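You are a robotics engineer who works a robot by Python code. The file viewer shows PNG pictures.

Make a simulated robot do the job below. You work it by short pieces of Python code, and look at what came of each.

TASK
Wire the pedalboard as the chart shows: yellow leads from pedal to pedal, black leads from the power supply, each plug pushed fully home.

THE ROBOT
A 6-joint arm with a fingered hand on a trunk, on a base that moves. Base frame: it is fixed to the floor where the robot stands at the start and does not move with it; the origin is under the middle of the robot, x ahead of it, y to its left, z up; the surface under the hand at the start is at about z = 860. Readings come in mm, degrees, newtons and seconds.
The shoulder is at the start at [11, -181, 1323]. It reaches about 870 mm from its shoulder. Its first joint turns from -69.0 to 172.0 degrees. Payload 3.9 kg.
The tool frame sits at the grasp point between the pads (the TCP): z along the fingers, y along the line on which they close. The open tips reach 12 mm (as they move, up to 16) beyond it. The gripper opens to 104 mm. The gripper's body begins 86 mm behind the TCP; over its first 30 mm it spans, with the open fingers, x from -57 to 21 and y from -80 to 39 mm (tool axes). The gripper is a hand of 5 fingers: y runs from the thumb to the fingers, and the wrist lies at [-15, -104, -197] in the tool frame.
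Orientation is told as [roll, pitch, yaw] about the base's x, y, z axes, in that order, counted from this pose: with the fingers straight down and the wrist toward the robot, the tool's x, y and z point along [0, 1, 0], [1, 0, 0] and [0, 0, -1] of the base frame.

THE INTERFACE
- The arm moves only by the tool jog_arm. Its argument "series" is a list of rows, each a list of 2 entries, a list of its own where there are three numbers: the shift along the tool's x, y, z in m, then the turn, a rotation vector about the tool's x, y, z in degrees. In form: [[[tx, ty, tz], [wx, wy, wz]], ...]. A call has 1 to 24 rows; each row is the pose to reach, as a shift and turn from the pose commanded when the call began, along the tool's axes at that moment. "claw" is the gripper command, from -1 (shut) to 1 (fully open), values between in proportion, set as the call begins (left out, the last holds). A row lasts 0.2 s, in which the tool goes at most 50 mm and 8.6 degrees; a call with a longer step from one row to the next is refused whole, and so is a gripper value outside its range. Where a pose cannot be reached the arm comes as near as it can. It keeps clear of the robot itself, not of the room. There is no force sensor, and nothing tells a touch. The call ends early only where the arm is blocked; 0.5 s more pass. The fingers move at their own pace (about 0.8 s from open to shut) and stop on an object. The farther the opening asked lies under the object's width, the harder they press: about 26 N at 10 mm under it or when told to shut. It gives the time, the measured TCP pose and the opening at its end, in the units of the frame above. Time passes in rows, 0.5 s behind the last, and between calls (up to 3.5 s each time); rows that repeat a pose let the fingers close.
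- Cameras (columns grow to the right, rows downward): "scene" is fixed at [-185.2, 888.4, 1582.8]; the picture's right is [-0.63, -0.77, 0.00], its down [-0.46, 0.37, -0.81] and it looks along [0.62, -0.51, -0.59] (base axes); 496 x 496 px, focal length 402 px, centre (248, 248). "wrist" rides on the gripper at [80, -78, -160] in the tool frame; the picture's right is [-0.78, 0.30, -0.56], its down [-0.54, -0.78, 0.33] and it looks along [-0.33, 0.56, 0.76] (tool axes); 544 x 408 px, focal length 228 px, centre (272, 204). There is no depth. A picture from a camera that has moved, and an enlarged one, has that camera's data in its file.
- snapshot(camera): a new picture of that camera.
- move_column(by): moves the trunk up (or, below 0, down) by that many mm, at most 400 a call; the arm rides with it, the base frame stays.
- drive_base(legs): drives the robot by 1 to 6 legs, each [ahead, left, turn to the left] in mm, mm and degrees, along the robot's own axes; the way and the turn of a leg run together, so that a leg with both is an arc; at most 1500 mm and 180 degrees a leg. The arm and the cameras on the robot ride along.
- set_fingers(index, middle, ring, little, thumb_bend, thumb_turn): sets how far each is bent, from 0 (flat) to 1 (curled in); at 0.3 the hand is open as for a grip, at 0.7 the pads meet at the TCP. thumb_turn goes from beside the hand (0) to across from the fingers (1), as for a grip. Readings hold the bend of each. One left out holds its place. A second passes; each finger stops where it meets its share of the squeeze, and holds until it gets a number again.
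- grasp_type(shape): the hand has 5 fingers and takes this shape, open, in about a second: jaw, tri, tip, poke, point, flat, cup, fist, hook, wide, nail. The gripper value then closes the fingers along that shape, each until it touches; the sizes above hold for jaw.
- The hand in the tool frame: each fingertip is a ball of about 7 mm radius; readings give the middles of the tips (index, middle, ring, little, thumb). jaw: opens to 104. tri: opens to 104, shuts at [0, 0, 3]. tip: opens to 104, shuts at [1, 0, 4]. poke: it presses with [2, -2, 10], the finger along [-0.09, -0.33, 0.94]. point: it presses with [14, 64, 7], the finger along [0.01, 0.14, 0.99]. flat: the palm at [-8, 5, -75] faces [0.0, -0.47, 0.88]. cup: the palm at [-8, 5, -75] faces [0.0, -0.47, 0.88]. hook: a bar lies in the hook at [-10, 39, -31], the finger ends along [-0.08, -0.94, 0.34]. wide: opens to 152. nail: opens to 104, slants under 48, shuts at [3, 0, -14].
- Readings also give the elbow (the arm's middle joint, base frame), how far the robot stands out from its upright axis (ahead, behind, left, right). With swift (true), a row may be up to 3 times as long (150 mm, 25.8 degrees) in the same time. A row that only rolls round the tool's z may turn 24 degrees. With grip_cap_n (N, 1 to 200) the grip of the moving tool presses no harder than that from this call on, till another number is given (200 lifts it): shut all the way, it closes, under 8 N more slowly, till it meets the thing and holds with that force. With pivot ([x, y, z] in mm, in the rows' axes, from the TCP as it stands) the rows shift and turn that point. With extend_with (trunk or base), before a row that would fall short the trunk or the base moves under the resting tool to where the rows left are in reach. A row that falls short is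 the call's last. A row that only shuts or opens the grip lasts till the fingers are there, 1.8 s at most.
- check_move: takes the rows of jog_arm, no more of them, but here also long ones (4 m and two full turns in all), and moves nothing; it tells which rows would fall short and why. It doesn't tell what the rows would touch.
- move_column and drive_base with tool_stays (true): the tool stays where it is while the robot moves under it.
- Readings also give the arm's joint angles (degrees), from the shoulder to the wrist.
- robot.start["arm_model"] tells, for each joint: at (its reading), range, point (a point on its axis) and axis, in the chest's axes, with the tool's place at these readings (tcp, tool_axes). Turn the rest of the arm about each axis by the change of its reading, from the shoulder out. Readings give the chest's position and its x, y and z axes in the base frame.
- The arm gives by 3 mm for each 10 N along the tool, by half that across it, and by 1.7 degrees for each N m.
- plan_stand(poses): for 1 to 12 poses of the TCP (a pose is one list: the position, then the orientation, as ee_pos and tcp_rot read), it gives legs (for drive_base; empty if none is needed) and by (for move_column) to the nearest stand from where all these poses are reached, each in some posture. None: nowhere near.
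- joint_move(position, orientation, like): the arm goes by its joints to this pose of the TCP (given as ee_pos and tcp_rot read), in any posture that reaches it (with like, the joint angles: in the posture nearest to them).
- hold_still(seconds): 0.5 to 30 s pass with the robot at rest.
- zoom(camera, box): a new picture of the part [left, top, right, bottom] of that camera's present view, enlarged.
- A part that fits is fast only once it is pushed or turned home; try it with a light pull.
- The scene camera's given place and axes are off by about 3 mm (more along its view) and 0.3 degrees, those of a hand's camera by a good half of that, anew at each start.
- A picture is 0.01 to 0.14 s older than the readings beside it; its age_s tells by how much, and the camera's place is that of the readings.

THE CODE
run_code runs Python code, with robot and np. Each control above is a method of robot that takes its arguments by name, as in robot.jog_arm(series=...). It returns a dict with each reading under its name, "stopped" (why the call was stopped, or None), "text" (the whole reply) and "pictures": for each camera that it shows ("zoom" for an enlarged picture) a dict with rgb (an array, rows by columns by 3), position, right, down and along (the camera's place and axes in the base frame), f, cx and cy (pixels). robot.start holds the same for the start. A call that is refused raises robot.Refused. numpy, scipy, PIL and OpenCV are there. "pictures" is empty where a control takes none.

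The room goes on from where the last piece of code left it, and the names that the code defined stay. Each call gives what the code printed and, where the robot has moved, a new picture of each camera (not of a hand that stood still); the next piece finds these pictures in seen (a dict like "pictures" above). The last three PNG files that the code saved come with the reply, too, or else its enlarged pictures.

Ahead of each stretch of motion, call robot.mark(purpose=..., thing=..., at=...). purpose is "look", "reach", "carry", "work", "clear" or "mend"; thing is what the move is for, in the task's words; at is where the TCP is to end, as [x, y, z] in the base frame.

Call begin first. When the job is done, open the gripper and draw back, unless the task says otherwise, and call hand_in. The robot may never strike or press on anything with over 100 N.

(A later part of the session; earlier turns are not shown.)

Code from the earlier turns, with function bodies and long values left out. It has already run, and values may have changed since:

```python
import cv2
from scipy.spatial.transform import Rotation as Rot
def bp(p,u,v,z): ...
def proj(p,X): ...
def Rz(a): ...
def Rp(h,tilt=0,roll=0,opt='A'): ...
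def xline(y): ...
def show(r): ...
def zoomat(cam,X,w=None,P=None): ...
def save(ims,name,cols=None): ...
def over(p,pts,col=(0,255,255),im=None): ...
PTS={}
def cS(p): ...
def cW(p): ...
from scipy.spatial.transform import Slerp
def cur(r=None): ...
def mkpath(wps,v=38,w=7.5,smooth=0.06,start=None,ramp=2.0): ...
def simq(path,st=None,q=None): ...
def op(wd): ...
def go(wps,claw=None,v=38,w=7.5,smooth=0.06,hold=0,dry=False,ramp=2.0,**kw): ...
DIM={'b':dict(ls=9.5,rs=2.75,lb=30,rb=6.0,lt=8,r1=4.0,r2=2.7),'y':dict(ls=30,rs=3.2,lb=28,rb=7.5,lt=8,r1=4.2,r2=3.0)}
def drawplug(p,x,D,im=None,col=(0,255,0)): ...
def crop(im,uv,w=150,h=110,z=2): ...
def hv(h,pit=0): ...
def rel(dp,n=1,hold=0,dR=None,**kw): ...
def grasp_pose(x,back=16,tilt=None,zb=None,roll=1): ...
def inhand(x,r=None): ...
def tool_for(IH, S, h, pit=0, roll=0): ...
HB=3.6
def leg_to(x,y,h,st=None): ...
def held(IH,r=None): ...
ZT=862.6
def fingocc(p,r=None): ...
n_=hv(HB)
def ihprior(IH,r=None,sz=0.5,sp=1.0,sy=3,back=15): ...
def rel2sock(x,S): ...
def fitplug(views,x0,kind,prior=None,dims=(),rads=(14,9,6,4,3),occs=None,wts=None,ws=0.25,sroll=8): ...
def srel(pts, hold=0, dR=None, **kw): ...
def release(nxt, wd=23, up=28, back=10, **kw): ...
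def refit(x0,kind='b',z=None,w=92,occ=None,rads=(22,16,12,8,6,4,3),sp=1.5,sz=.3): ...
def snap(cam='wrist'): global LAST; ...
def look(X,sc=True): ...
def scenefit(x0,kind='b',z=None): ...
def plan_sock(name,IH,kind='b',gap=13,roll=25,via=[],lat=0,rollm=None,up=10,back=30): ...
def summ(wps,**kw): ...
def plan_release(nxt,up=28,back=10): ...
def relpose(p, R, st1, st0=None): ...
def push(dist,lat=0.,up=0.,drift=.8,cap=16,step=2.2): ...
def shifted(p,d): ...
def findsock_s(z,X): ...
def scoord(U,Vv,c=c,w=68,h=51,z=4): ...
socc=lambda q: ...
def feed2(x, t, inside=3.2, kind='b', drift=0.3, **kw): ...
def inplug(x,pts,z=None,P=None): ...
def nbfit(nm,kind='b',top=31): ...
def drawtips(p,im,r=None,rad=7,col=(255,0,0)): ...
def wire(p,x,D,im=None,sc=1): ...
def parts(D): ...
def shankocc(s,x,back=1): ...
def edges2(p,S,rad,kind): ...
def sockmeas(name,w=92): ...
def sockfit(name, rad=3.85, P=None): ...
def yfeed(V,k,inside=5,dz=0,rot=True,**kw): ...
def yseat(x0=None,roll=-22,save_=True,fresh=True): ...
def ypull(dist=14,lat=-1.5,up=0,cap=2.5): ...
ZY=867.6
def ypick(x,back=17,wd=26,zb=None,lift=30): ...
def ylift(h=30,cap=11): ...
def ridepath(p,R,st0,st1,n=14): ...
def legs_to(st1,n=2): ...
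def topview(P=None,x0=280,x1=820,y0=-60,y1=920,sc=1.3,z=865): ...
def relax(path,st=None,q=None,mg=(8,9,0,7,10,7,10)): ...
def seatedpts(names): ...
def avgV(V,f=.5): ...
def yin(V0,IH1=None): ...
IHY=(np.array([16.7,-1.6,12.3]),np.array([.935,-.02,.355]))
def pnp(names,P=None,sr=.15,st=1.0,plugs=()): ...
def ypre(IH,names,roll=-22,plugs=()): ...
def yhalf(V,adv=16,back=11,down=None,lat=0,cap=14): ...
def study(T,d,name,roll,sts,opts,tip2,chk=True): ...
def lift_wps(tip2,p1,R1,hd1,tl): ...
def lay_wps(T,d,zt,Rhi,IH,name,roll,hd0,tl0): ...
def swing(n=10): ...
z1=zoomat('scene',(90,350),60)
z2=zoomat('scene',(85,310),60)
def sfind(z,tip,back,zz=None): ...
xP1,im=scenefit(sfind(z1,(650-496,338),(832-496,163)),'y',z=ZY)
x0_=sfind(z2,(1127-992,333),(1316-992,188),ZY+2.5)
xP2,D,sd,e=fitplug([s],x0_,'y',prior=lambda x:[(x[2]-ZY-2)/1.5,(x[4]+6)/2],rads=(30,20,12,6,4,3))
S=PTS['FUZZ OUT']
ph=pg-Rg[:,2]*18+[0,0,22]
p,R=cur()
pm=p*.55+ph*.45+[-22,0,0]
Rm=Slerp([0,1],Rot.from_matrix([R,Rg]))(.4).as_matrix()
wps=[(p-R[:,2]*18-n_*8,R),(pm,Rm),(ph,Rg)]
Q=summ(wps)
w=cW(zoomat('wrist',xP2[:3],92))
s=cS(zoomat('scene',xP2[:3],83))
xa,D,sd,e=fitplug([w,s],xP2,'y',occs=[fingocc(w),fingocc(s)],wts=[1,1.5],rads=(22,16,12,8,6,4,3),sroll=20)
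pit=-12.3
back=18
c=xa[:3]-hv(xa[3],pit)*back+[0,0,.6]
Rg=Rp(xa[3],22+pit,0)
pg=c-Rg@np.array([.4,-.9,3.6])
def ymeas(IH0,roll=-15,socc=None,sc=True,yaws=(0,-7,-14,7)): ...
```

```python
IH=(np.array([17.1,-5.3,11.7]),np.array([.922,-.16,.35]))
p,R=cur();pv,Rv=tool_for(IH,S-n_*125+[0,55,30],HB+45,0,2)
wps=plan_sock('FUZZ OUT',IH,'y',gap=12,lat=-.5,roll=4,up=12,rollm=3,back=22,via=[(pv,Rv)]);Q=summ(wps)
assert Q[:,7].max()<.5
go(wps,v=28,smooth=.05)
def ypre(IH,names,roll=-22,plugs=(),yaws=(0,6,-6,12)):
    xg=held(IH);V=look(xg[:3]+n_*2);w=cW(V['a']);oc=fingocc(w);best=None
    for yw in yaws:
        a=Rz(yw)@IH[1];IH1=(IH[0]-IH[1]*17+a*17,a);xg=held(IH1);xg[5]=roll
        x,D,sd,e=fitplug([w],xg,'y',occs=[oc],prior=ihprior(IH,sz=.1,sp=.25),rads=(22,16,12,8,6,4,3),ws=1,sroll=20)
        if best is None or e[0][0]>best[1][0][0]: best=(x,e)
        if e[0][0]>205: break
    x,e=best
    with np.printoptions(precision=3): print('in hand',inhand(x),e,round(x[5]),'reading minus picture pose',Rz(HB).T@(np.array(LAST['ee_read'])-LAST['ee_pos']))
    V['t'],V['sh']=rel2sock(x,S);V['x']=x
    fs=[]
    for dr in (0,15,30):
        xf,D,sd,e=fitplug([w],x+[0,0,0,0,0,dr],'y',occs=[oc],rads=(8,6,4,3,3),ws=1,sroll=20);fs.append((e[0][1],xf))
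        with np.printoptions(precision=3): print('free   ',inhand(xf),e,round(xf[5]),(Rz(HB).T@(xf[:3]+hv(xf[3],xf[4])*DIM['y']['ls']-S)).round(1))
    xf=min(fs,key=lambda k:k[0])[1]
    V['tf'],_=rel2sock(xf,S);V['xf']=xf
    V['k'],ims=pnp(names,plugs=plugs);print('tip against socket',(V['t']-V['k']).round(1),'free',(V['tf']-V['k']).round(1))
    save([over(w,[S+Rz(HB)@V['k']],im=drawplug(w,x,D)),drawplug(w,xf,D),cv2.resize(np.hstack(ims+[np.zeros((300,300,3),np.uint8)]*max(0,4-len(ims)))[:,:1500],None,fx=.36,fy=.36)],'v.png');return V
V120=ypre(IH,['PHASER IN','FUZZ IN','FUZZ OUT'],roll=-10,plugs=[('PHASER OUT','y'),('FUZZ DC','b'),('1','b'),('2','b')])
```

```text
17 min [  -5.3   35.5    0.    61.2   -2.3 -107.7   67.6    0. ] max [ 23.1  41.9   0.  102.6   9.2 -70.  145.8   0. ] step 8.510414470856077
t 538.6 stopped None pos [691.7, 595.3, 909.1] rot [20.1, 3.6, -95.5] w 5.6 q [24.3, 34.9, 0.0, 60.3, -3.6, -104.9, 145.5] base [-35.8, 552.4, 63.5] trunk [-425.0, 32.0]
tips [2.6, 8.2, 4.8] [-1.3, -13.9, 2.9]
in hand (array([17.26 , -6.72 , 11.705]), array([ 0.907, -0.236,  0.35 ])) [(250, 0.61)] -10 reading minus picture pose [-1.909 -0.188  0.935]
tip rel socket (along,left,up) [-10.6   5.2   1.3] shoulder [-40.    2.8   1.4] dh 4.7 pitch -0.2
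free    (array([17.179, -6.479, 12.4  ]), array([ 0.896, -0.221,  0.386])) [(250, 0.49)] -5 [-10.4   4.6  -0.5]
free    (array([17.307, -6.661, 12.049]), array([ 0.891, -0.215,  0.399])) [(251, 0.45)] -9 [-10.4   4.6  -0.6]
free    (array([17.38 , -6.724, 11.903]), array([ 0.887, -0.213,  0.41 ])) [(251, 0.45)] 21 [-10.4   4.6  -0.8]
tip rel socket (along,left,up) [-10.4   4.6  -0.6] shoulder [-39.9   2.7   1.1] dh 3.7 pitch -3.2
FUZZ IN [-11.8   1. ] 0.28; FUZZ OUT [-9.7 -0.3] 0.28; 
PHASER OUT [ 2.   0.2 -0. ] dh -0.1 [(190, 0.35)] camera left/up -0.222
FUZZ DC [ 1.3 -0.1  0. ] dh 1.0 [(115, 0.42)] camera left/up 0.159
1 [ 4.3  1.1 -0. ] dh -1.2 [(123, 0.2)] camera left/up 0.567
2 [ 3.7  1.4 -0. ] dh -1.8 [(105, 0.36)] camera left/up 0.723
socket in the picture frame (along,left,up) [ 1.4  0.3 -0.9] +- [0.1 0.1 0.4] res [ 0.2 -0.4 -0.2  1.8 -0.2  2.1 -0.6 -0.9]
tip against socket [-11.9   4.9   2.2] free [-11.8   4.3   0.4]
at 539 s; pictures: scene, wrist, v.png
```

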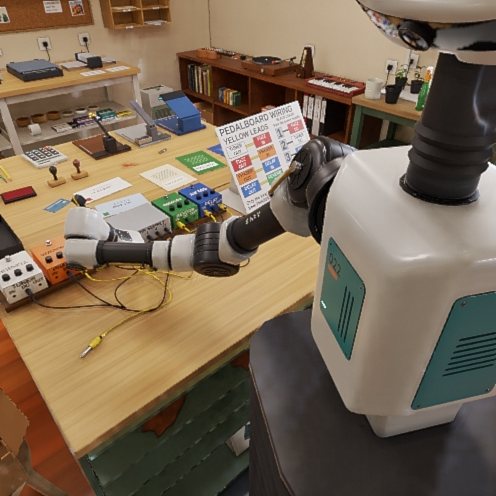

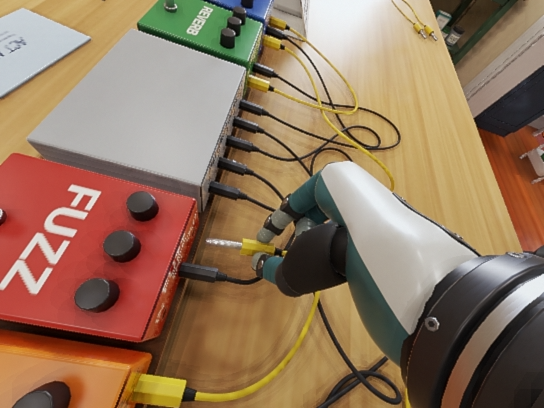

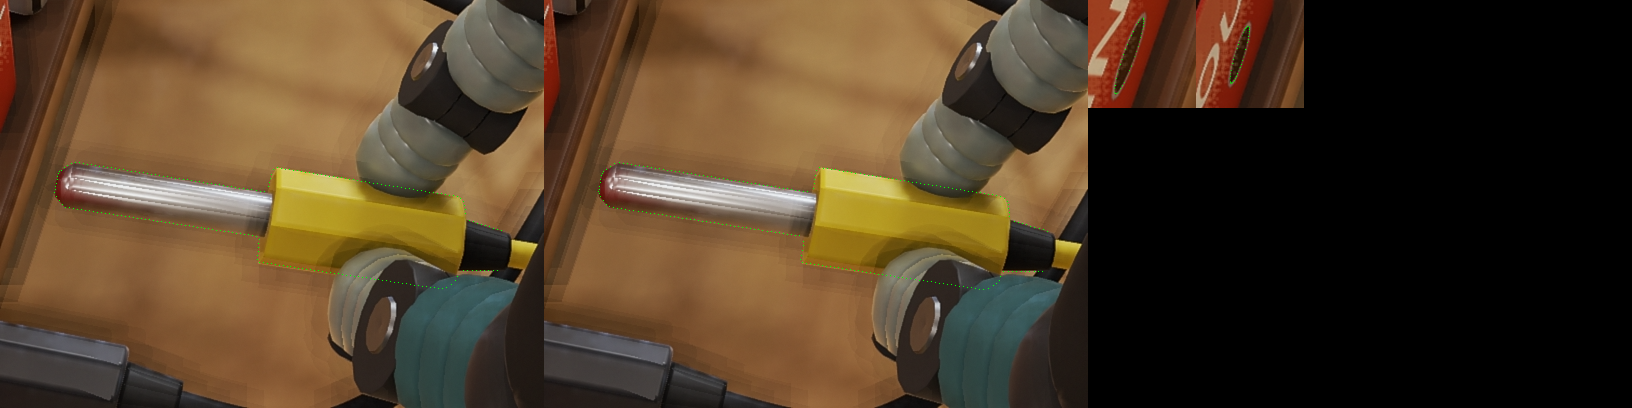

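```python
robot.mark(purpose='work',thing="push the yellow plug home in FUZZ OUT",at=[738,599,905])
def yalign(V,k,gap=5,dz=0):
    x=V['x'];Rq=Rz(HB);dR=np.array([0,x[4],-(x[3]-HB)]);tip=x[:3]+hv(x[3],x[4])*DIM['y']['ls']
    t=V['t']+np.cross(np.radians(dR),Rq.T@(tip-cur()[0]))-k;a,l,u=-t;a-=gap;u+=dz
    return srel([(a*s,l*min(1,(i+1)/2),u*min(1,(i+1)/2)) for i,s in enumerate((.3,.7,1))],dR=dR)
W120=avgV(V120,.65);yalign(W120,V120['k'])
IH=inhand(W120['x'],V120['r'])
V121=ypre(IH,['PHASER IN','FUZZ IN','FUZZ OUT'],roll=-8,plugs=[('PHASER OUT','y'),('1','b'),('2','b')])
```

```text
asked [ 6.2 -0.9 -2.9] moved [ 5.5 -0.8 -2.4] turn [ 0.  -2.1 -4.2] w 5.6 [2.6, 8.2, 4.8] [-1.3, -13.9, 2.9] None
in hand (array([17.532, -6.829, 11.928]), array([ 0.896, -0.226,  0.382])) [(251, 0.35)] -52 reading minus picture pose [-0.24   1.01   0.907]
tip rel socket (along,left,up) [-4.  -0.4 -1.2] shoulder [-33.6  -0.5  -1.2] dh 0.1 pitch -0.1
free    (array([17.547, -6.867, 11.815]), array([ 0.9  , -0.232,  0.368])) [(252, 0.36)] -53 [-4.  -0.3 -0.7]
free    (array([17.555, -6.872, 11.808]), array([ 0.9  , -0.232,  0.368])) [(252, 0.36)] -53 [-4.  -0.3 -0.7]
free    (array([17.612, -6.868, 11.79 ]), array([ 0.897, -0.227,  0.38 ])) [(252, 0.58)] -28 [-4.  -0.4 -1. ]
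tip rel socket (along,left,up) [-4.  -0.3 -0.7] shoulder [-33.6  -0.5  -1.1] dh 0.4 pitch 0.7
FUZZ IN [-6.4 -5.4] 0.28; FUZZ OUT [-5.8 -4.4] 0.27; 
1 [ 4.1  0.3 -0. ] dh -1.3 [(114, 0.19)] camera left/up 0.554
2 [ 3.6  0.7 -0. ] dh -1.6 [(96, 0.37)] camera left/up 0.712
socket in the picture frame (along,left,up) [ 1.  -0.5 -1.2] +- [0.1 0.1 0.4] res [ 0.  -0.1 -0.1  2.3 -0.2 -0.9]
tip against socket [-5.  0. -0.] free [-5.   0.2  0.5]
at 539 s; pictures: scene, wrist, v.png
```

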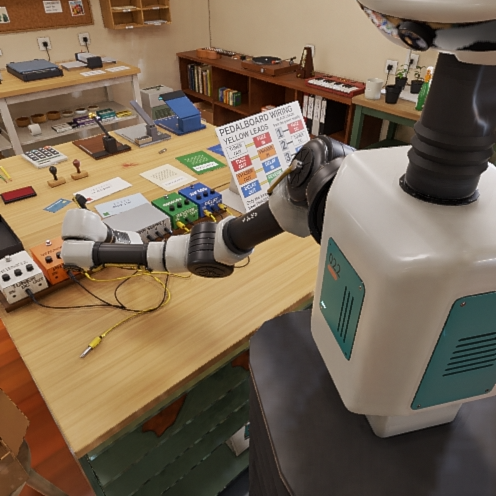

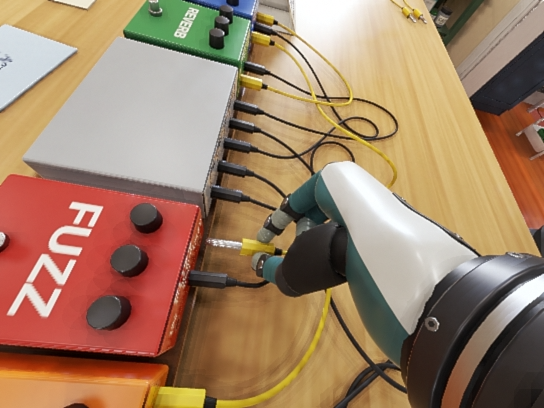

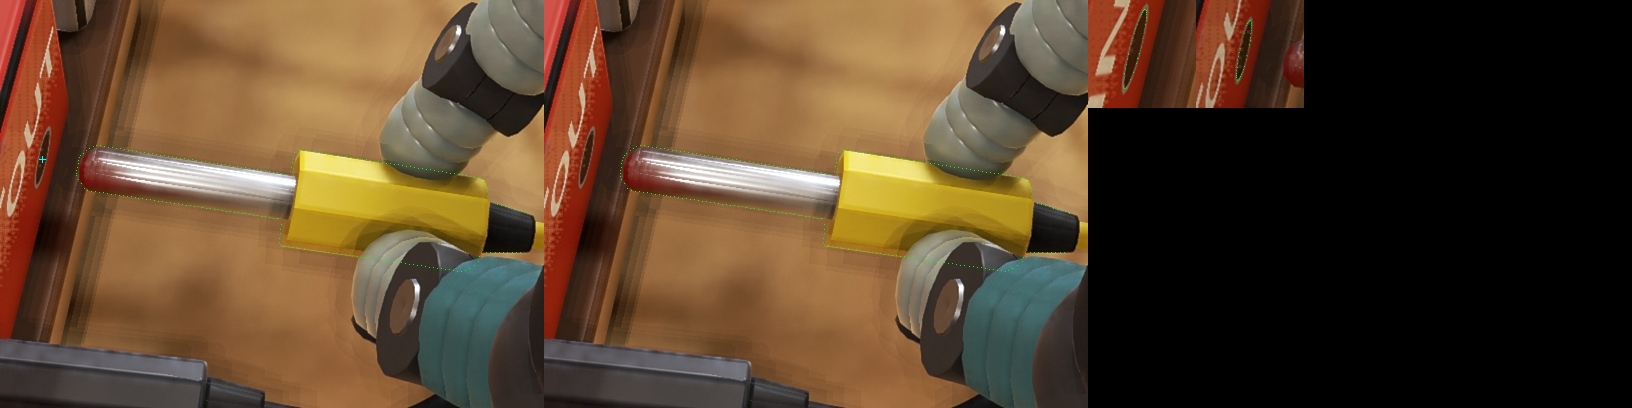

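```python
srel([(1.5,0,-.1),(4,-.1,-.2),(6.5,-.1,-.2),(9.5,-.1,-.2),(12,0,-.2)])
V122=yin(V121)
```

```text
asked [12.   0.  -0.2] moved [10.6  1.8  1.1] turn [ 0.1  0.  -0. ] w 5.6 [2.6, 8.2, 4.8] [-1.3, -13.9, 2.9] None
in hand (array([16.964, -6.442, 11.933]), array([ 0.898, -0.217,  0.382])) was (array([17.532, -6.829, 11.928]), array([ 0.896, -0.226,  0.382])) [(195, 0.4)]
tip rel socket (along,left,up) [ 6.6 -1.2 -0.7] shoulder [-23.   -1.   -0.6] dh -0.5 pitch -0.1
at 541 s; pictures: scene, wrist, v.png
```

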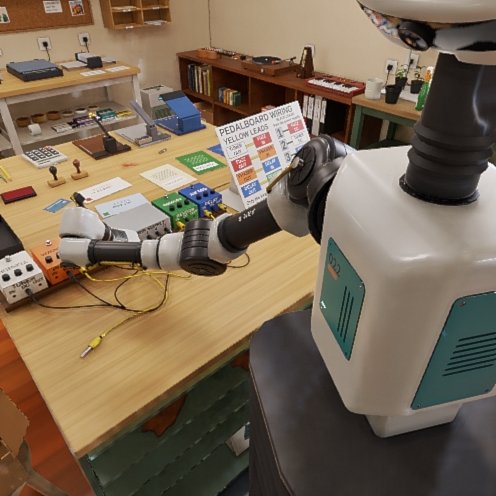

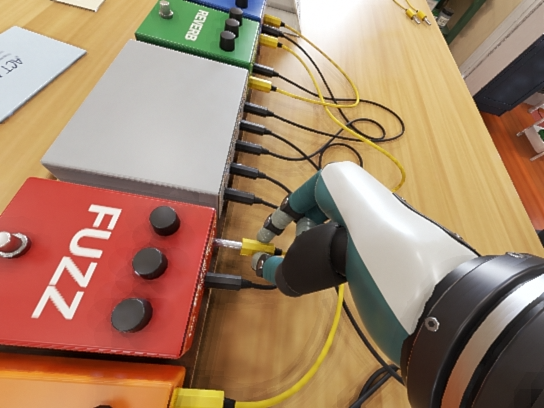

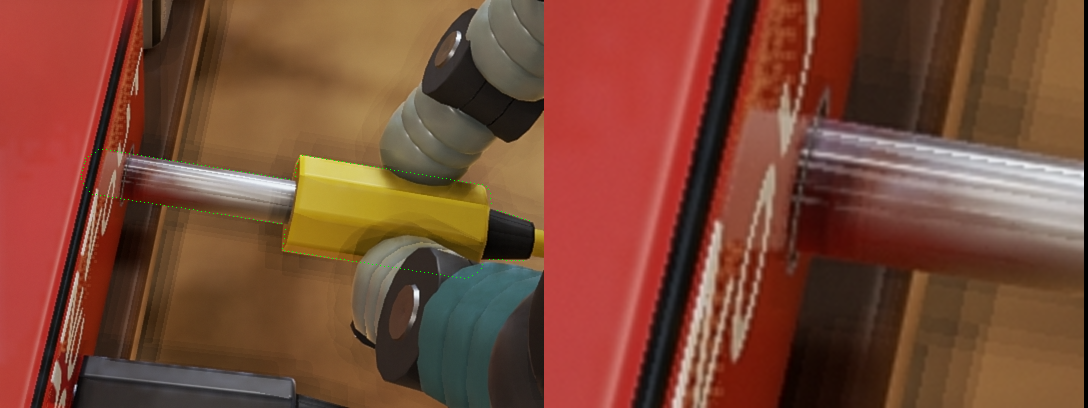

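```python
V123=yhalf(V122,adv=16,back=8)
```

```text
tips above the middle line by 1.7
asked [16.   0.3 -0.3] moved [14.8  0.1  5.4] turn [ 0.  -0.2  0. ] w 5.2 [2.4, 4.5, 2.3] [-1.4, -6.8, 0.7] None
asked [-8.   0.  -1.6] moved [-6.5  1.5 -6.4] turn [-0.  -0.1 10.8] w 15.6 [0.3, 16.2, 4.9] [-0.3, -16.8, 2.9] None
asked [0 0 0] moved [0.1 0.1 0.1] turn [0. 0. 0.] w 4.4 [1.1, 9.5, 3.9] [-0.6, -11.1, 2.7] None
shoulder [-19.5  -1.2  -0. ] dh 1.5 edge 0.95 shoulder-edge -20.48 [(182, 0.3)] in hand [15.3 -1.8  8. ]
shoulder [-12.4  -1.    0. ] dh 1.3 edge 0.95 shoulder-edge -13.38 [(107, 0.24)] in hand [21.8 -2.3 10.6]
shoulder [-9.9 -0.9  0. ] dh 1.3 edge 0.95 shoulder-edge -10.89 [(92, 0.24)] in hand [24.1 -2.4 11.6]
now [-19.5  -1.2  -0. ] -1.2
at 545 s; pictures: scene, wrist, v.png
```

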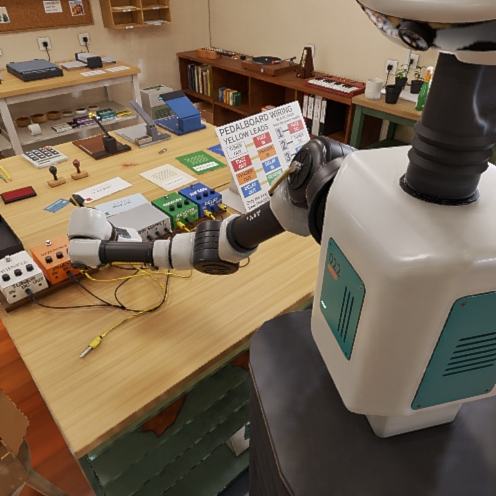

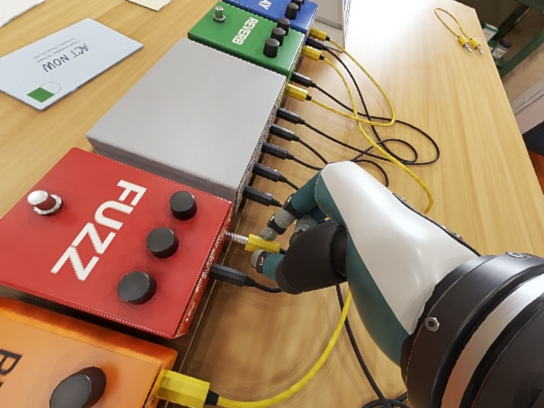

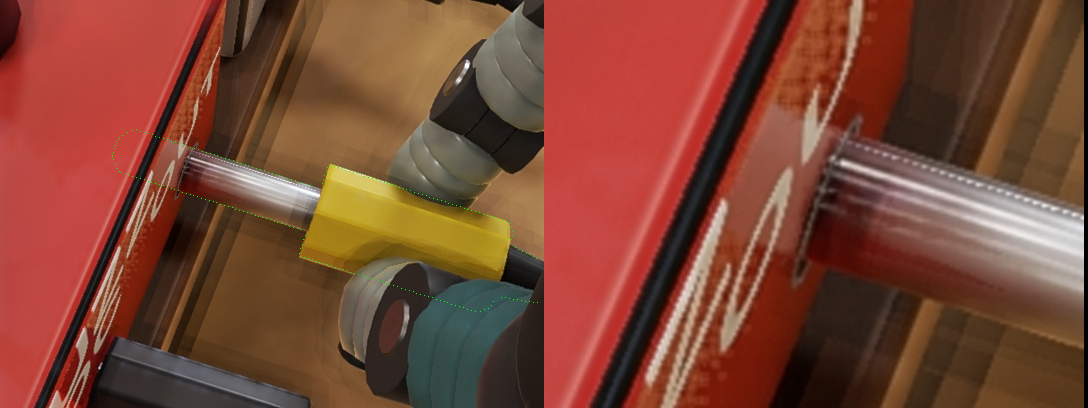

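```python
srel([(1.5,.5,.3),(4,.8,.5),(7.5,.9,.6),(11,1.0,.7),(14.5,1.1,.8),(17.5,1.1,.8),(20,1.2,.9)],claw=-1,grip_cap_n=24)
def yseat2(al,roll):
    snap();best=None
    for a in al:
        W=yseat(np.r_[S+n_*a,HB,0,roll],fresh=False,save_=False)
        if best is None or W['n']>best['n']: best=W
    W=best;save([W['im'],crop(W['a']['rgb'],proj(cW(W['a']),S),90,68,3)],'v.png');return W
V124=yseat2((-7,-11),V123['x'][5])
```

```text
asked [20.   1.2  0.9] moved [12.1  1.7  0.7] turn [ 0.   0.6 -0.4] w 4.4 [1.1, 9.5, 3.9] [-2.9, -11.1, 2.6] None
shoulder [-10.   -1.3  -0. ] dh 0.9 edge 1.2 shoulder-edge -11.21 [(115, 0.32)] in hand [11.4 -0.7  8.1]
shoulder [-10.   -1.3  -0. ] dh 0.9 edge 1.25 shoulder-edge -11.26 [(114, 0.37)] in hand [11.4 -0.7  8. ]
at 547 s; pictures: scene, wrist, v.png
```

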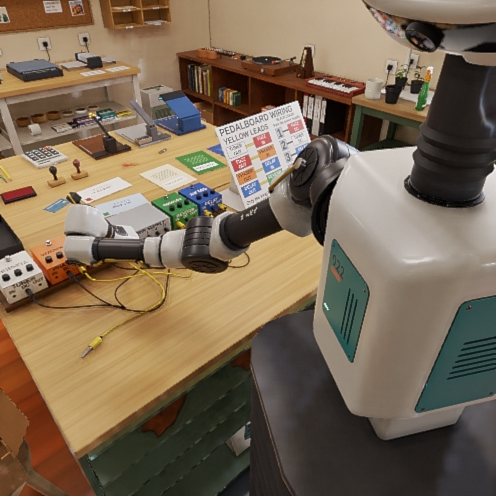

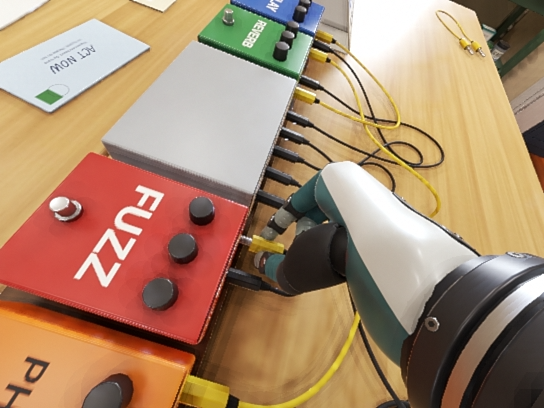

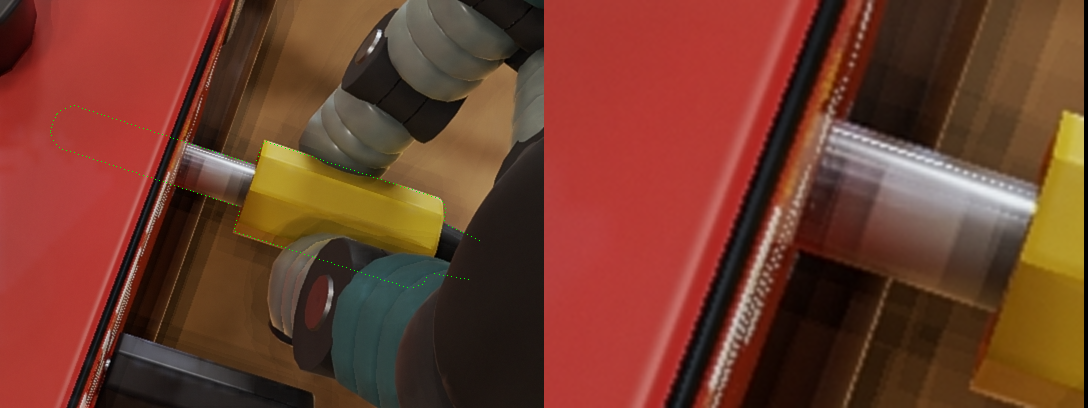

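```python
push(12.5,lat=0,up=0.0,drift=.5,cap=25,step=2.2)
V125=yseat2((1,-2),V123['x'][5])
```

```text
asked [12.5  0.5  0. ] moved [13.7  0.5 -0.4] turn [ 0.1 -0.  -0.2] w 4.5 [1.1, 9.5, 3.9] [-4.6, -10.5, 3.3] None
shoulder [ 1.1 -5.   0. ] dh -11.4 edge 1.85 shoulder-edge -0.72 [(29, 1.5)] in hand [9.3 2.1 6.3]
shoulder [ 1.1 -5.   0. ] dh -11.4 edge 1.85 shoulder-edge -0.73 [(28, 1.46)] in hand [9.3 2.1 6.3]
at 548 s; pictures: scene, wrist, v.png
```

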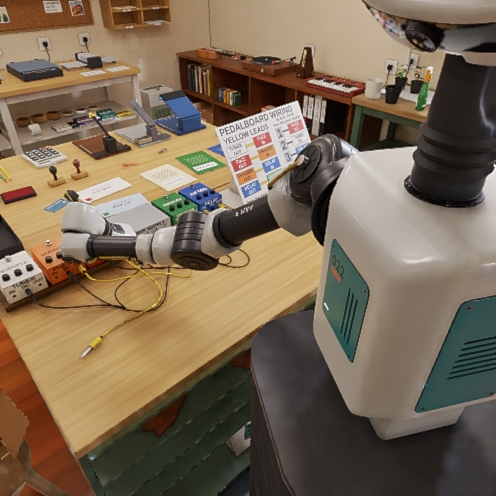

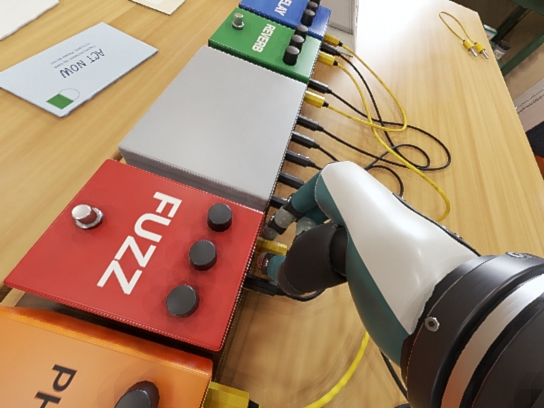

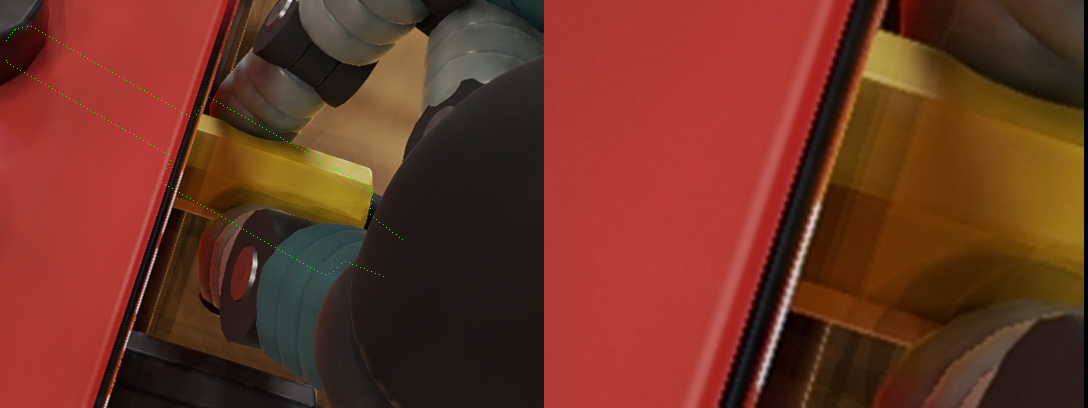

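```python
robot.mark(purpose='work',thing="light pull on the yellow plug in FUZZ OUT",at=[733,598,904])
ypull(19,-1.5,up=-.6)
V126=yseat2((1,),V123['x'][5])
o,ims=seatedpts([('PHASER OUT','y')])
snap('scene');xP1,im=scenefit(xP1,'y',z=ZY)
save([V126['im'],crop(V126['a']['rgb'],proj(cW(V126['a']),S),90,68,3),im],'v.png')
```

```text
asked [-19.   -1.5  -0.6] moved [-10.8   1.3  -0.2] turn [ 0.1 -0.5  0.5] w 7.0 [1.9, 11.3, 4.5] [0.1, -13.8, 4.7] None
shoulder [ 1.2 -0.1 -0. ] dh 0.2 edge 1.5 shoulder-edge -0.27 [(92, 0.39)] in hand [19.7 -2.1  9.5]
PHASER OUT [ 1.2 -0.3 -0. ] dh -0.5 [(121, 0.52)] camera left/up -0.218
scene fit [495.8 785.6 867.6 115.8  -0.1   2.4] [ 4.9 -3.6  0.   0.7] [(130, 0.34)]
at 550 s; pictures: scene, wrist, v.png
```

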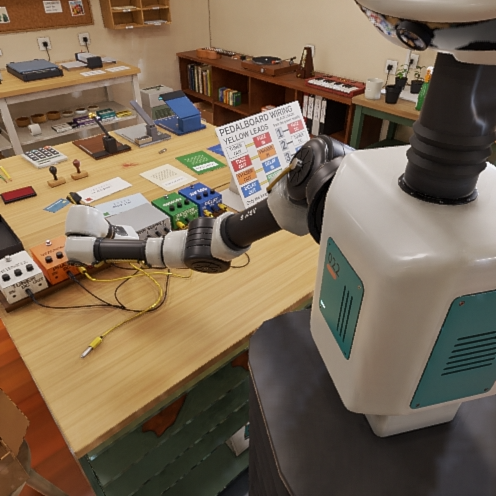

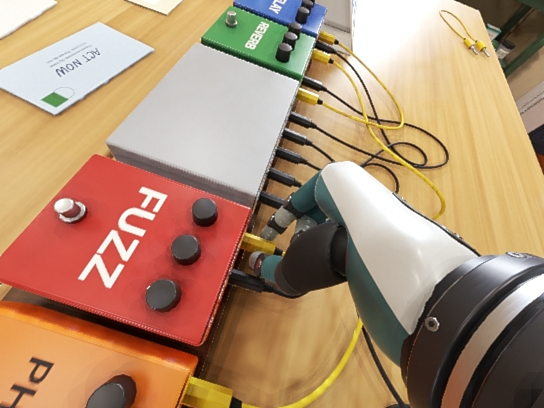

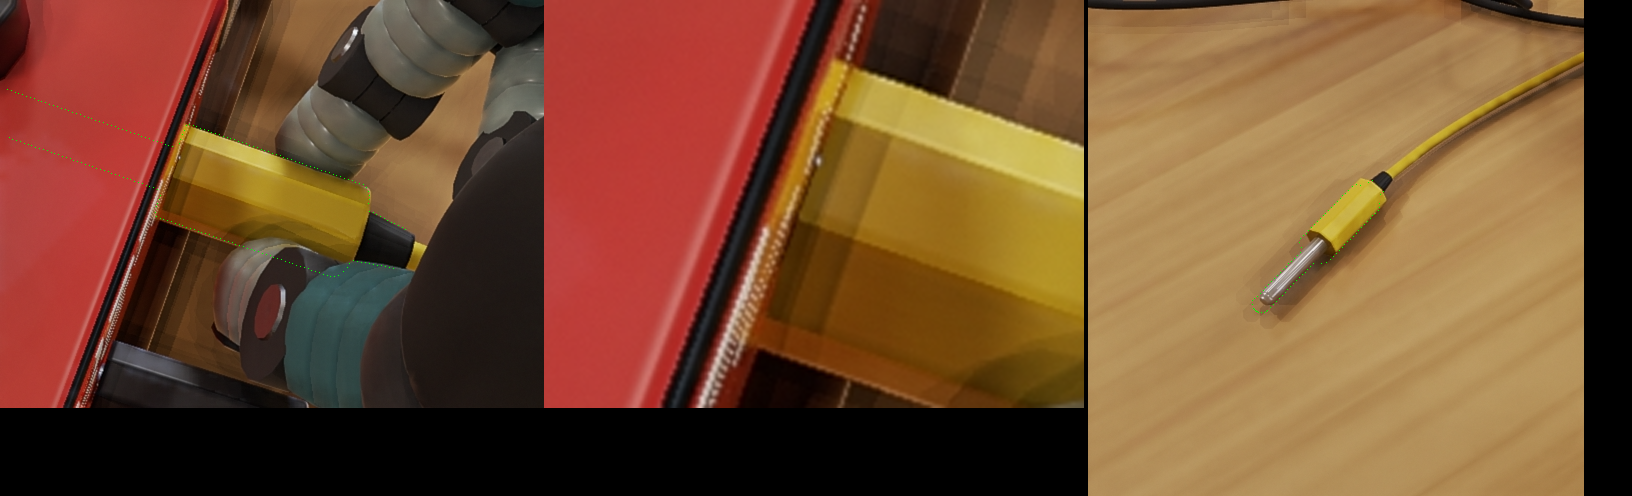

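```python
xP1[:3]-=hv(xP1[3])*4
S=PTS['PHASER IN'];pg,Rg=grasp_pose(xP1*[1,1,1,1,0,0],19,22,ZT+6,0);ph=pg-Rg[:,2]*18+[0,0,25]
def study2():
  p,R=cur()
  for yb,hb in ((680,59),(680,52),(700,50),(700,44),(715,44)):
    st1=(xline(yb)+4,yb,hb,0);p1,R1=relpose(ph,Rg,st1)
    pm=p*.6+p1*.4+[0,45,0];pm[2]=960;Rm=Slerp([0,1],Rot.from_matrix([R,R1]))(.3).as_matrix()
    Q=simq(mkpath(plan_release([(pm,Rm),(p1,R1)])));qa=simq([(pg,Rg)],st=st1,q=Q[-1,:7])[-1]
    pv,Rv=tool_for(IHY,S-n_*125+[0,30,32],HB+50,0,2)
    Q2=simq(mkpath([(pg+[0,0,30],Rg)]+plan_sock('PHASER IN',IHY,'y',gap=10,roll=2,rollm=2,back=22,via=[(pv,Rv)])+[tool_for(IHY,S+n_*8,HB,0,2)],start=(pg,Rg)),st=st1,q=qa[:7])
    print(yb,hb,p1.round(),'swing j2 max',Q[:,1].max().round(),Q[:,7].max().round(1),'grasp',qa.round(),'carry j2',Q2[:,1].max().round(),'j6',Q2[:,5].min().round(),Q2[:,7].max().round(1),'home',Q2[-1].round())
study2()
```

```text
680 59 [496. 672. 913.] swing j2 max 81.0 40.1 grasp [-66. 102.   0. 100. -47. -28. 172.  64.] carry j2 147.0 j6 -57.0 181.6 home [-66. 147.   0.  66. 117. -50. 172. 182.]
680 52 [478. 736. 913.] swing j2 max 53.0 0.0 grasp [-21.  41.   0. 111.  25. -45.  53.   0.] carry j2 43.0 j6 -98.0 0.0 home [ 59.  17.   0.   8. -32. -77. 141.   0.]
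700 50 [476. 735. 913.] swing j2 max 55.0 0.0 grasp [-21.  42.   0. 111.  27. -44.  51.   0.] carry j2 45.0 j6 -97.0 0.0 home [ 55.  17.   0.  16. -30. -79. 138.   0.]
700 44 [455. 787. 913.] swing j2 max 38.0 0.0 grasp [-10.  31.   0. 109.  30. -54.  36.   0.] carry j2 32.0 j6 -93.0 13.2 home [ 52.  11.   0.  25. -32. -82. 134.  13.]
715 44 [460. 774. 913.] swing j2 max 43.0 0.0 grasp [-13.  35.   0. 110.  31. -51.  38.   0.] carry j2 36.0 j6 -94.0 9.7 home [ 64.  12.   0.   2. -36. -72. 141.  10.]
at 550 s; pictures: none, as the robot has not moved
```

```python
yb,hb=640,57;st1=(xline(yb)+3,yb,hb,0);p,R=cur();p1,R1=relpose(ph,Rg,st1)
pm=p*.6+p1*.4+[0,45,0];pm[2]=960;Rm=Slerp([0,1],Rot.from_matrix([R,R1]))(.3).as_matrix()
Q=summ(plan_release([(pm,Rm),(p1,R1)]));print(p1,simq([(pg,Rg)],st=st1,q=Q[-1,:7]))
assert Q[:,7].max()<.5 and Q[:,1].max()<66
robot.mark(purpose='clear',thing="yellow plug in FUZZ OUT",at=[round(v) for v in p1])
release([(pm,Rm),(p1,R1)],wd=19)
robot.mark(purpose='reach',thing="second plug of the short yellow lead from FUZZ OUT",at=[round(v) for v in pg])
show(robot.drive_base(legs=[leg_to(*st1[:3])]))
snap();snap('scene')
xa,im=refit(xP1,'y',rads=(34,26,22,16,12,8,6,4,3))
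save([im],'v.png')
```

```text
21 min [ -26.8   33.1    0.    54.5   -7.1 -102.5   72.3    0. ] max [ 26.2  52.8   0.  117.   21.2 -44.6 139.2   0. ] step 9.044440390069724
[486.3 730.5 913.3] [[-21.4  40.7   0.  111.1  20.5 -45.6  60.    0. ]]
t 555.7 stopped None pos [485.3, 730.9, 915.0] rot [22.2, 0.0, 32.1] w 16.9 q [-25.0, 50.7, 0.0, 116.7, 20.9, -46.0, 70.5] base [-35.8, 552.4, 63.5] trunk [-425.0, 32.0]
t 557.5 stopped None pos [508.6, 757.4, 912.8] rot [22.1, -0.2, 25.8] w 16.9 q [-25.1, 50.8, 0.0, 116.7, 21.0, -46.0, 70.5] base [-31.9, 637.0, 57.5] trunk [-425.0, 32.0]
plug [497.5 781.3 867.6 115.2  -0.3   3.2] moved [-0.1 -0.7  0.  -0.5] [(218, 0.27)]
at 558 s; pictures: scene, wrist, v.png
```

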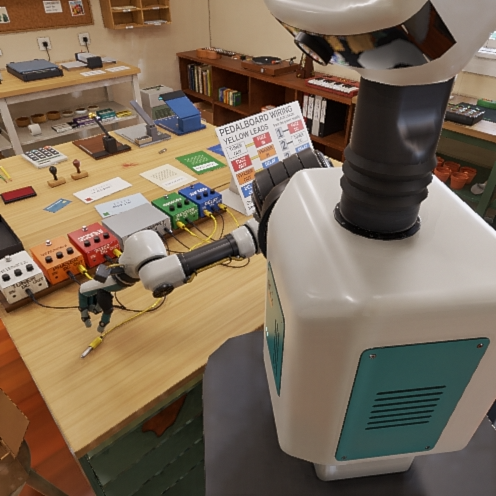

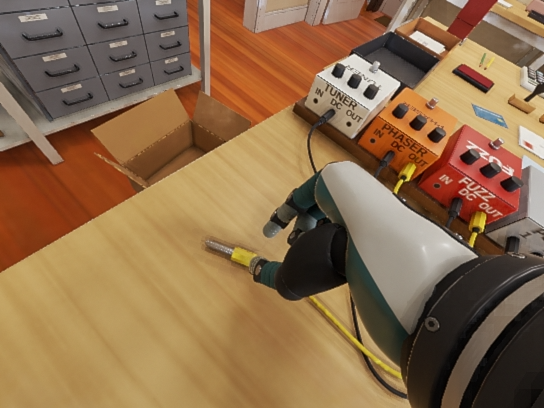

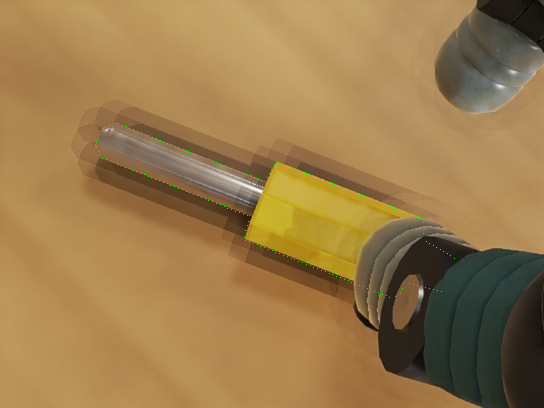

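```python
pg=ypick(xa,back=18,wd=23)
robot.mark(purpose='carry',thing="short yellow lead's second plug to PHASER IN",at=[688,762,908])
ylift()
V127=ymeas(IHY,roll=0)
```

```text
t 559.1 stopped None pos [506.0, 766.4, 873.0] rot [22.0, 0.3, 25.4] w 20.2 q [-19.4, 38.9, 0.0, 110.6, 19.8, -47.5, 59.0] base [-31.9, 636.9, 57.5] trunk [-425.0, 32.0]
tips [-0.4, 17.9, 3.4] [1.1, -19.3, 3.1]
tips at [array([-16.2, -19.2,   2. ]), array([-15.,  18.,   3.])]
t 559.9 stopped None pos [506.3, 766.2, 873.4] rot [22.0, 0.2, 25.4] w 3.9 q [-19.4, 38.9, 0.0, 110.6, 19.7, -47.4, 59.1] base [-31.9, 636.9, 57.5] trunk [-425.0, 32.0]
tips [1.6, 10.5, 5.8] [0.0, -14.2, 4.4]
t 562.1 stopped None pos [506.3, 764.1, 899.6] rot [22.0, 0.4, 25.2] w 7.9 q [-21.8, 44.9, 0.0, 115.2, 20.7, -49.0, 65.1] base [-31.9, 636.9, 57.5] trunk [-425.0, 32.0]
[0.9, 10.3, 3.0] [0.2, -14.4, 3.1]
wrist+prior (array([14.593, -1.699, 12.258]), array([ 0.933, -0.053,  0.355])) [(234, 0.36)] -29
wrist free  (array([15.105, -2.102, 11.518]), array([ 0.916, -0.03 ,  0.399])) [(230, 0.42)] -28
wrist free  (array([14.797, -1.81 , 12.22 ]), array([ 0.937, -0.057,  0.344])) [(224, 0.48)] 15
stereo      (array([14.565, -1.485, 12.93 ]), array([ 0.927, -0.043,  0.373])) [(229, 0.75), (129, 0.28)]
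at 562 s; pictures: scene, wrist, v.png
```

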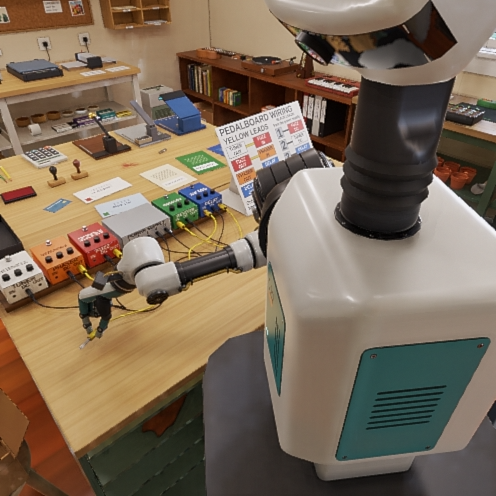

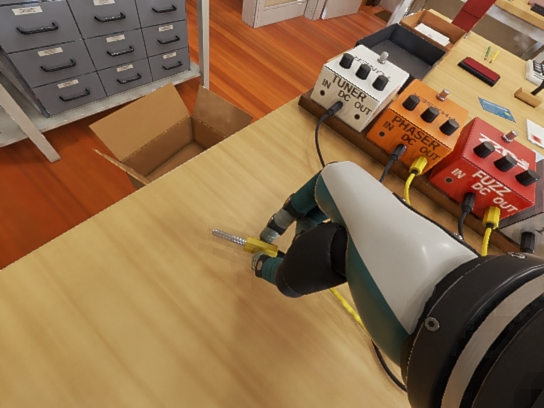

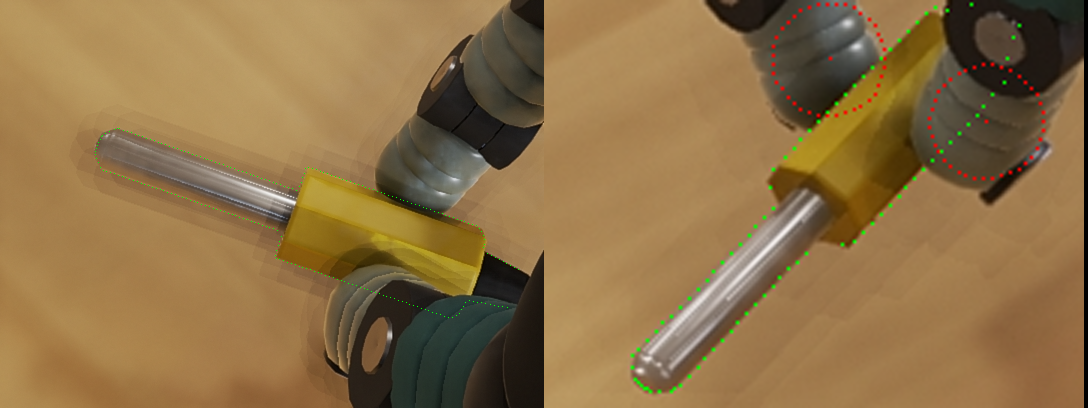

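```python
IH=(np.array([14.7,-1.7,12.2]),np.array([.93,-.045,.365]))
yb=735;st1=(xline(yb)+4,yb,60,0)
pv,Rv=tool_for(IH,S-n_*130+[0,50,34],HB+45,0,2)
p1,R1=relpose(pv,Rv,st1);print(p1)
p,R=cur();Rm=Slerp([0,1],Rot.from_matrix([R,R1]))(.3).as_matrix()
w1=[(p+[25,4,24],Rm),(p1,R1)]
Q=summ(w1)
path=mkpath(plan_sock('PHASER IN',IH,'y',gap=10,lat=-.3,roll=2,up=12,rollm=2,back=22),start=(pv,Rv))
Q2=simq(path,st=st1,q=Q[-1,:7]);print(Q2.min(0),Q2.max(0),Q2[-1])
assert Q[:,7].max()<.5 and Q2[:,7].max()<.5 and Q[:,1].max()<70 and Q2[:,1].max()<70
go(w1)
r=show(robot.drive_base(legs=[leg_to(*st1[:3])]));print(r['fingertips'][0],r['fingertips'][4])
go(plan_sock('PHASER IN',IH,'y',gap=10,lat=-.3,roll=2,up=12,rollm=2,back=22),v=26)
V128=ypre(IH,['TUNER IN','TUNER OUT','PHASER IN','FUZZ IN'],roll=-28)
```

```text
[605.4 667.7 942. ]
13 min [-23.3  39.8   0.  109.7   1.5 -93.8  69.6   0. ] max [-10.   47.2   0.  116.7  19.9 -48.4 121.9   0. ] step 5.901162857550318
[  -8.9   32.4    0.    67.    -8.3 -105.9  122.3    0. ] [ 20.5  42.4   0.  108.6   1.8 -94.8 139.5   0. ] [  20.5   32.4    0.    67.    -8.3 -103.4  139.5    0. ]
t 565.0 stopped None pos [606.0, 670.4, 941.8] rot [21.2, 2.1, -46.5] w 7.8 q [-8.0, 40.6, 0.0, 108.9, 0.1, -94.3, 119.6] base [-31.9, 636.9, 57.5] trunk [-425.0, 32.0]
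tips [0.9, 10.3, 3.0] [1.6, -13.9, 2.7]
t 566.9 stopped None pos [603.2, 793.9, 941.1] rot [21.0, 2.1, -44.0] w 7.8 q [-8.0, 40.7, 0.0, 108.8, 0.2, -94.2, 119.6] base [-29.7, 734.3, 59.8] trunk [-425.0, 32.0]
[0.9, 10.3, 3.0] [1.6, -13.9, 2.7]
t 570.0 stopped None pos [686.1, 762.4, 910.2] rot [21.5, 1.8, -89.0] w 7.6 q [21.1, 31.5, 0.0, 66.9, -9.7, -103.5, 139.3] base [-29.7, 734.1, 59.8] trunk [-425.0, 32.0]
tips [0.5, 10.7, 4.1] [0.4, -12.7, 2.8]
in hand (array([15.009, -1.432, 12.195]), array([ 0.929, -0.06 ,  0.365])) [(221, 0.42)] -32 reading minus picture pose [-1.035  2.249  2.231]
tip rel socket (along,left,up) [-9.1 -1.   0.1] shoulder [-38.7  -1.5   0.1] dh 1.0 pitch 0.1
free    (array([15.118, -1.494, 12.089]), array([ 0.94 , -0.075,  0.333])) [(220, 0.3)] -32 [-9.  -0.5  1.3]
free    (array([15.76 , -2.266, 10.542]), array([ 0.907, -0.034,  0.42 ])) [(219, 0.36)] -13 [-9.  -0.9  0.2]
free    (array([15.255, -1.71 , 11.678]), array([ 0.924, -0.055,  0.378])) [(211, 0.51)] 13 [-9.  -0.8  0.3]
tip rel socket (along,left,up) [-9.  -0.5  1.3] shoulder [-38.6  -1.4   0.2] dh 1.8 pitch 2.1
TUNER IN [  1.9 -22.5] 0.25; TUNER OUT [ -1.  -14.2] 0.26; PHASER IN [ -1.5 -11.5] 0.23; FUZZ IN [-2.1 -5.9] 0.21; 
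socket in the picture frame (along,left,up) [ 1.  -1.7 -0.4] +- [0.1 0.1 0.2] res [-0.2  0.   0.3 -0.   0.1  0.5 -0.1 -0.4]
tip against socket [-10.    0.7   0.6] free [-10.    1.2   1.7]
at 570 s; pictures: scene, wrist, v.png
```

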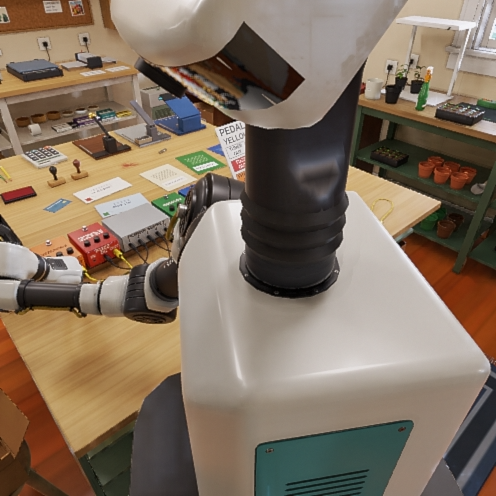

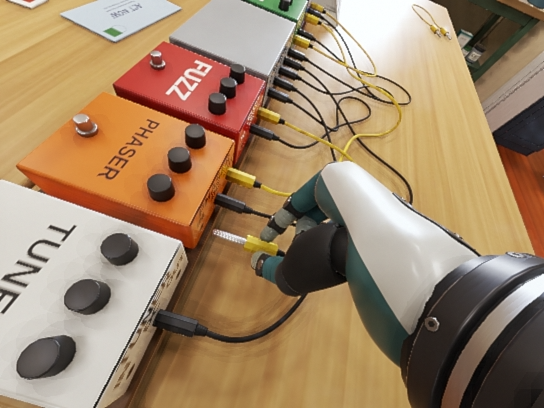

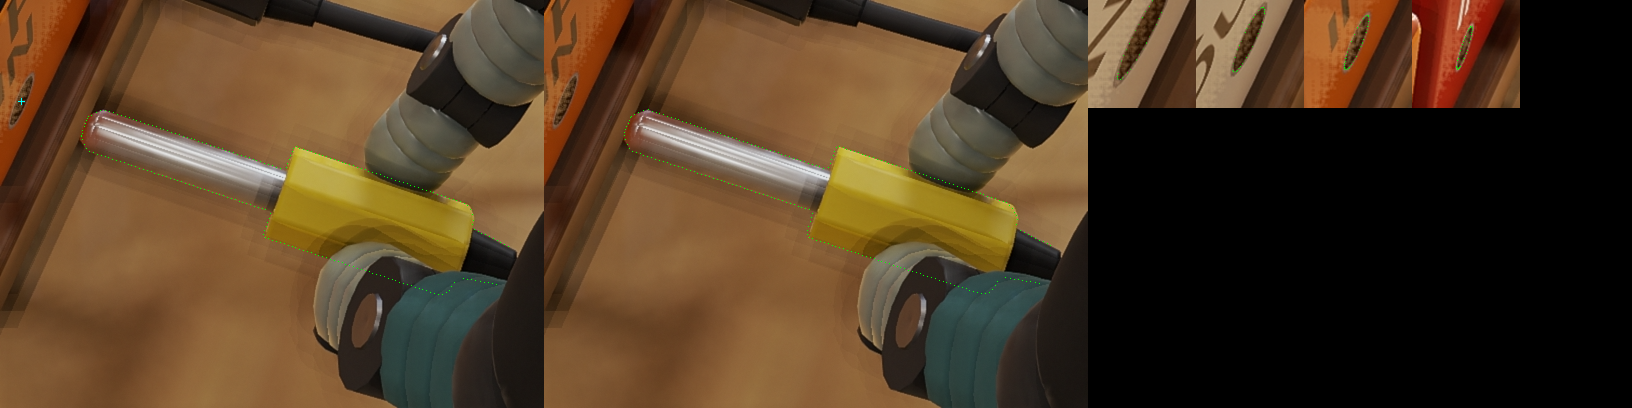

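```python
robot.mark(purpose='work',thing="push the yellow plug home in PHASER IN",at=[728,763,905])
W128=avgV(V128,.35)
yfeed(W128,V128['k'],inside=7,rot=True)
V129=yin(W128)
```

```text
asked [17.1  0.2 -0.3] moved [17.4  1.5  0.1] turn [ 0.5  0.6 -1.2] w 7.6 [1.3, 10.8, 5.5] [0.4, -12.7, 2.8] None
in hand (array([14.99 , -1.423, 12.163]), array([ 0.933, -0.062,  0.354])) was (array([15.047, -1.454, 12.158]), array([ 0.933, -0.065,  0.354])) [(173, 0.43)]
tip rel socket (along,left,up) [ 8.7 -0.1  0.9] shoulder [-20.9  -0.1   0.7] dh -0.2 pitch 0.3
at 572 s; pictures: scene, wrist, v.png
```

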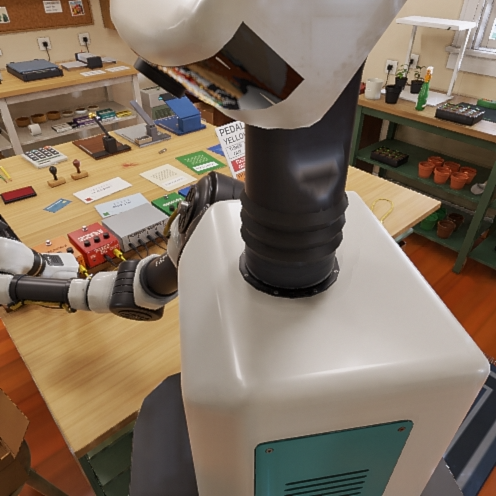

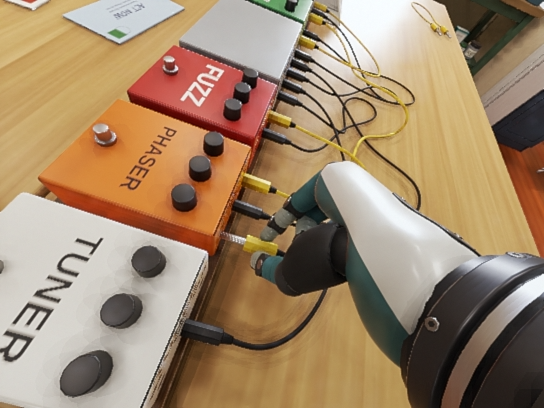

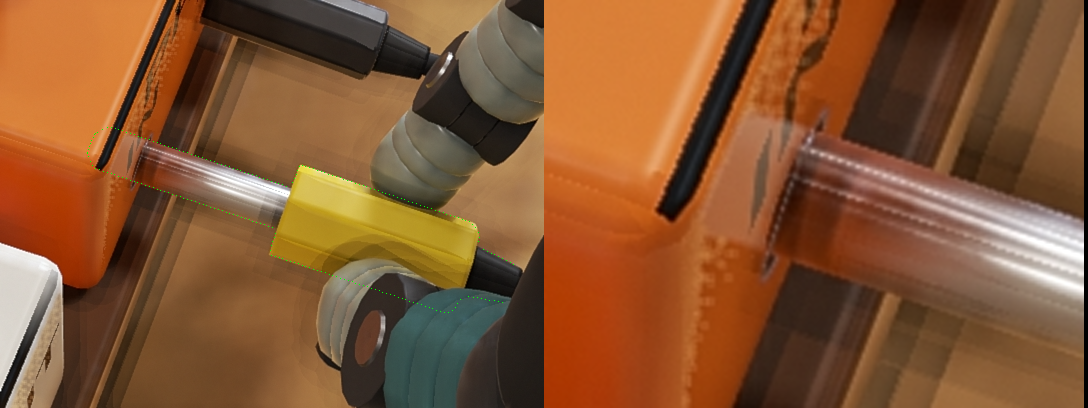

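```python
V130=yhalf(V129,adv=11,back=10,cap=11)
```

```text
tips above the middle line by 3.3
asked [11.   0.3 -0.3] moved [ 8.9 -0.1 -0.5] turn [ 0.   0.4 -0.1] w 7.6 [0.4, 10.0, 3.3] [0.2, -11.7, 2.5] None
asked [-10.    0.   -3.2] moved [-9.2  1.5 -3.5] turn [ 0.1 -0.2  0.1] w 18.5 [1.2, 15.9, 4.0] [-0.6, -15.6, 2.7] None
asked [0 0 0] moved [ 0.8 -1.3  1.1] turn [-0.1  0.   0. ] w 9.7 [0.7, 10.2, 2.9] [0.0, -9.4, 2.2] None
shoulder [-20.8  -0.2  -0. ] dh -0.1 edge 1.25 shoulder-edge -22.03 [(133, 0.48)] in hand [16.1 -1.1 10.2]
shoulder [-13.5  -0.3  -0. ] dh -0.8 edge 1.25 shoulder-edge -14.75 [(174, 0.76)] in hand [22.9 -1.4 12.9]
shoulder [-13.5  -0.3  -0. ] dh -0.8 edge 1.25 shoulder-edge -14.74 [(174, 0.71)] in hand [22.9 -1.4 12.9]
now [-13.5  -0.3  -0. ] 1.2
at 576 s; pictures: scene, wrist, v.png
```

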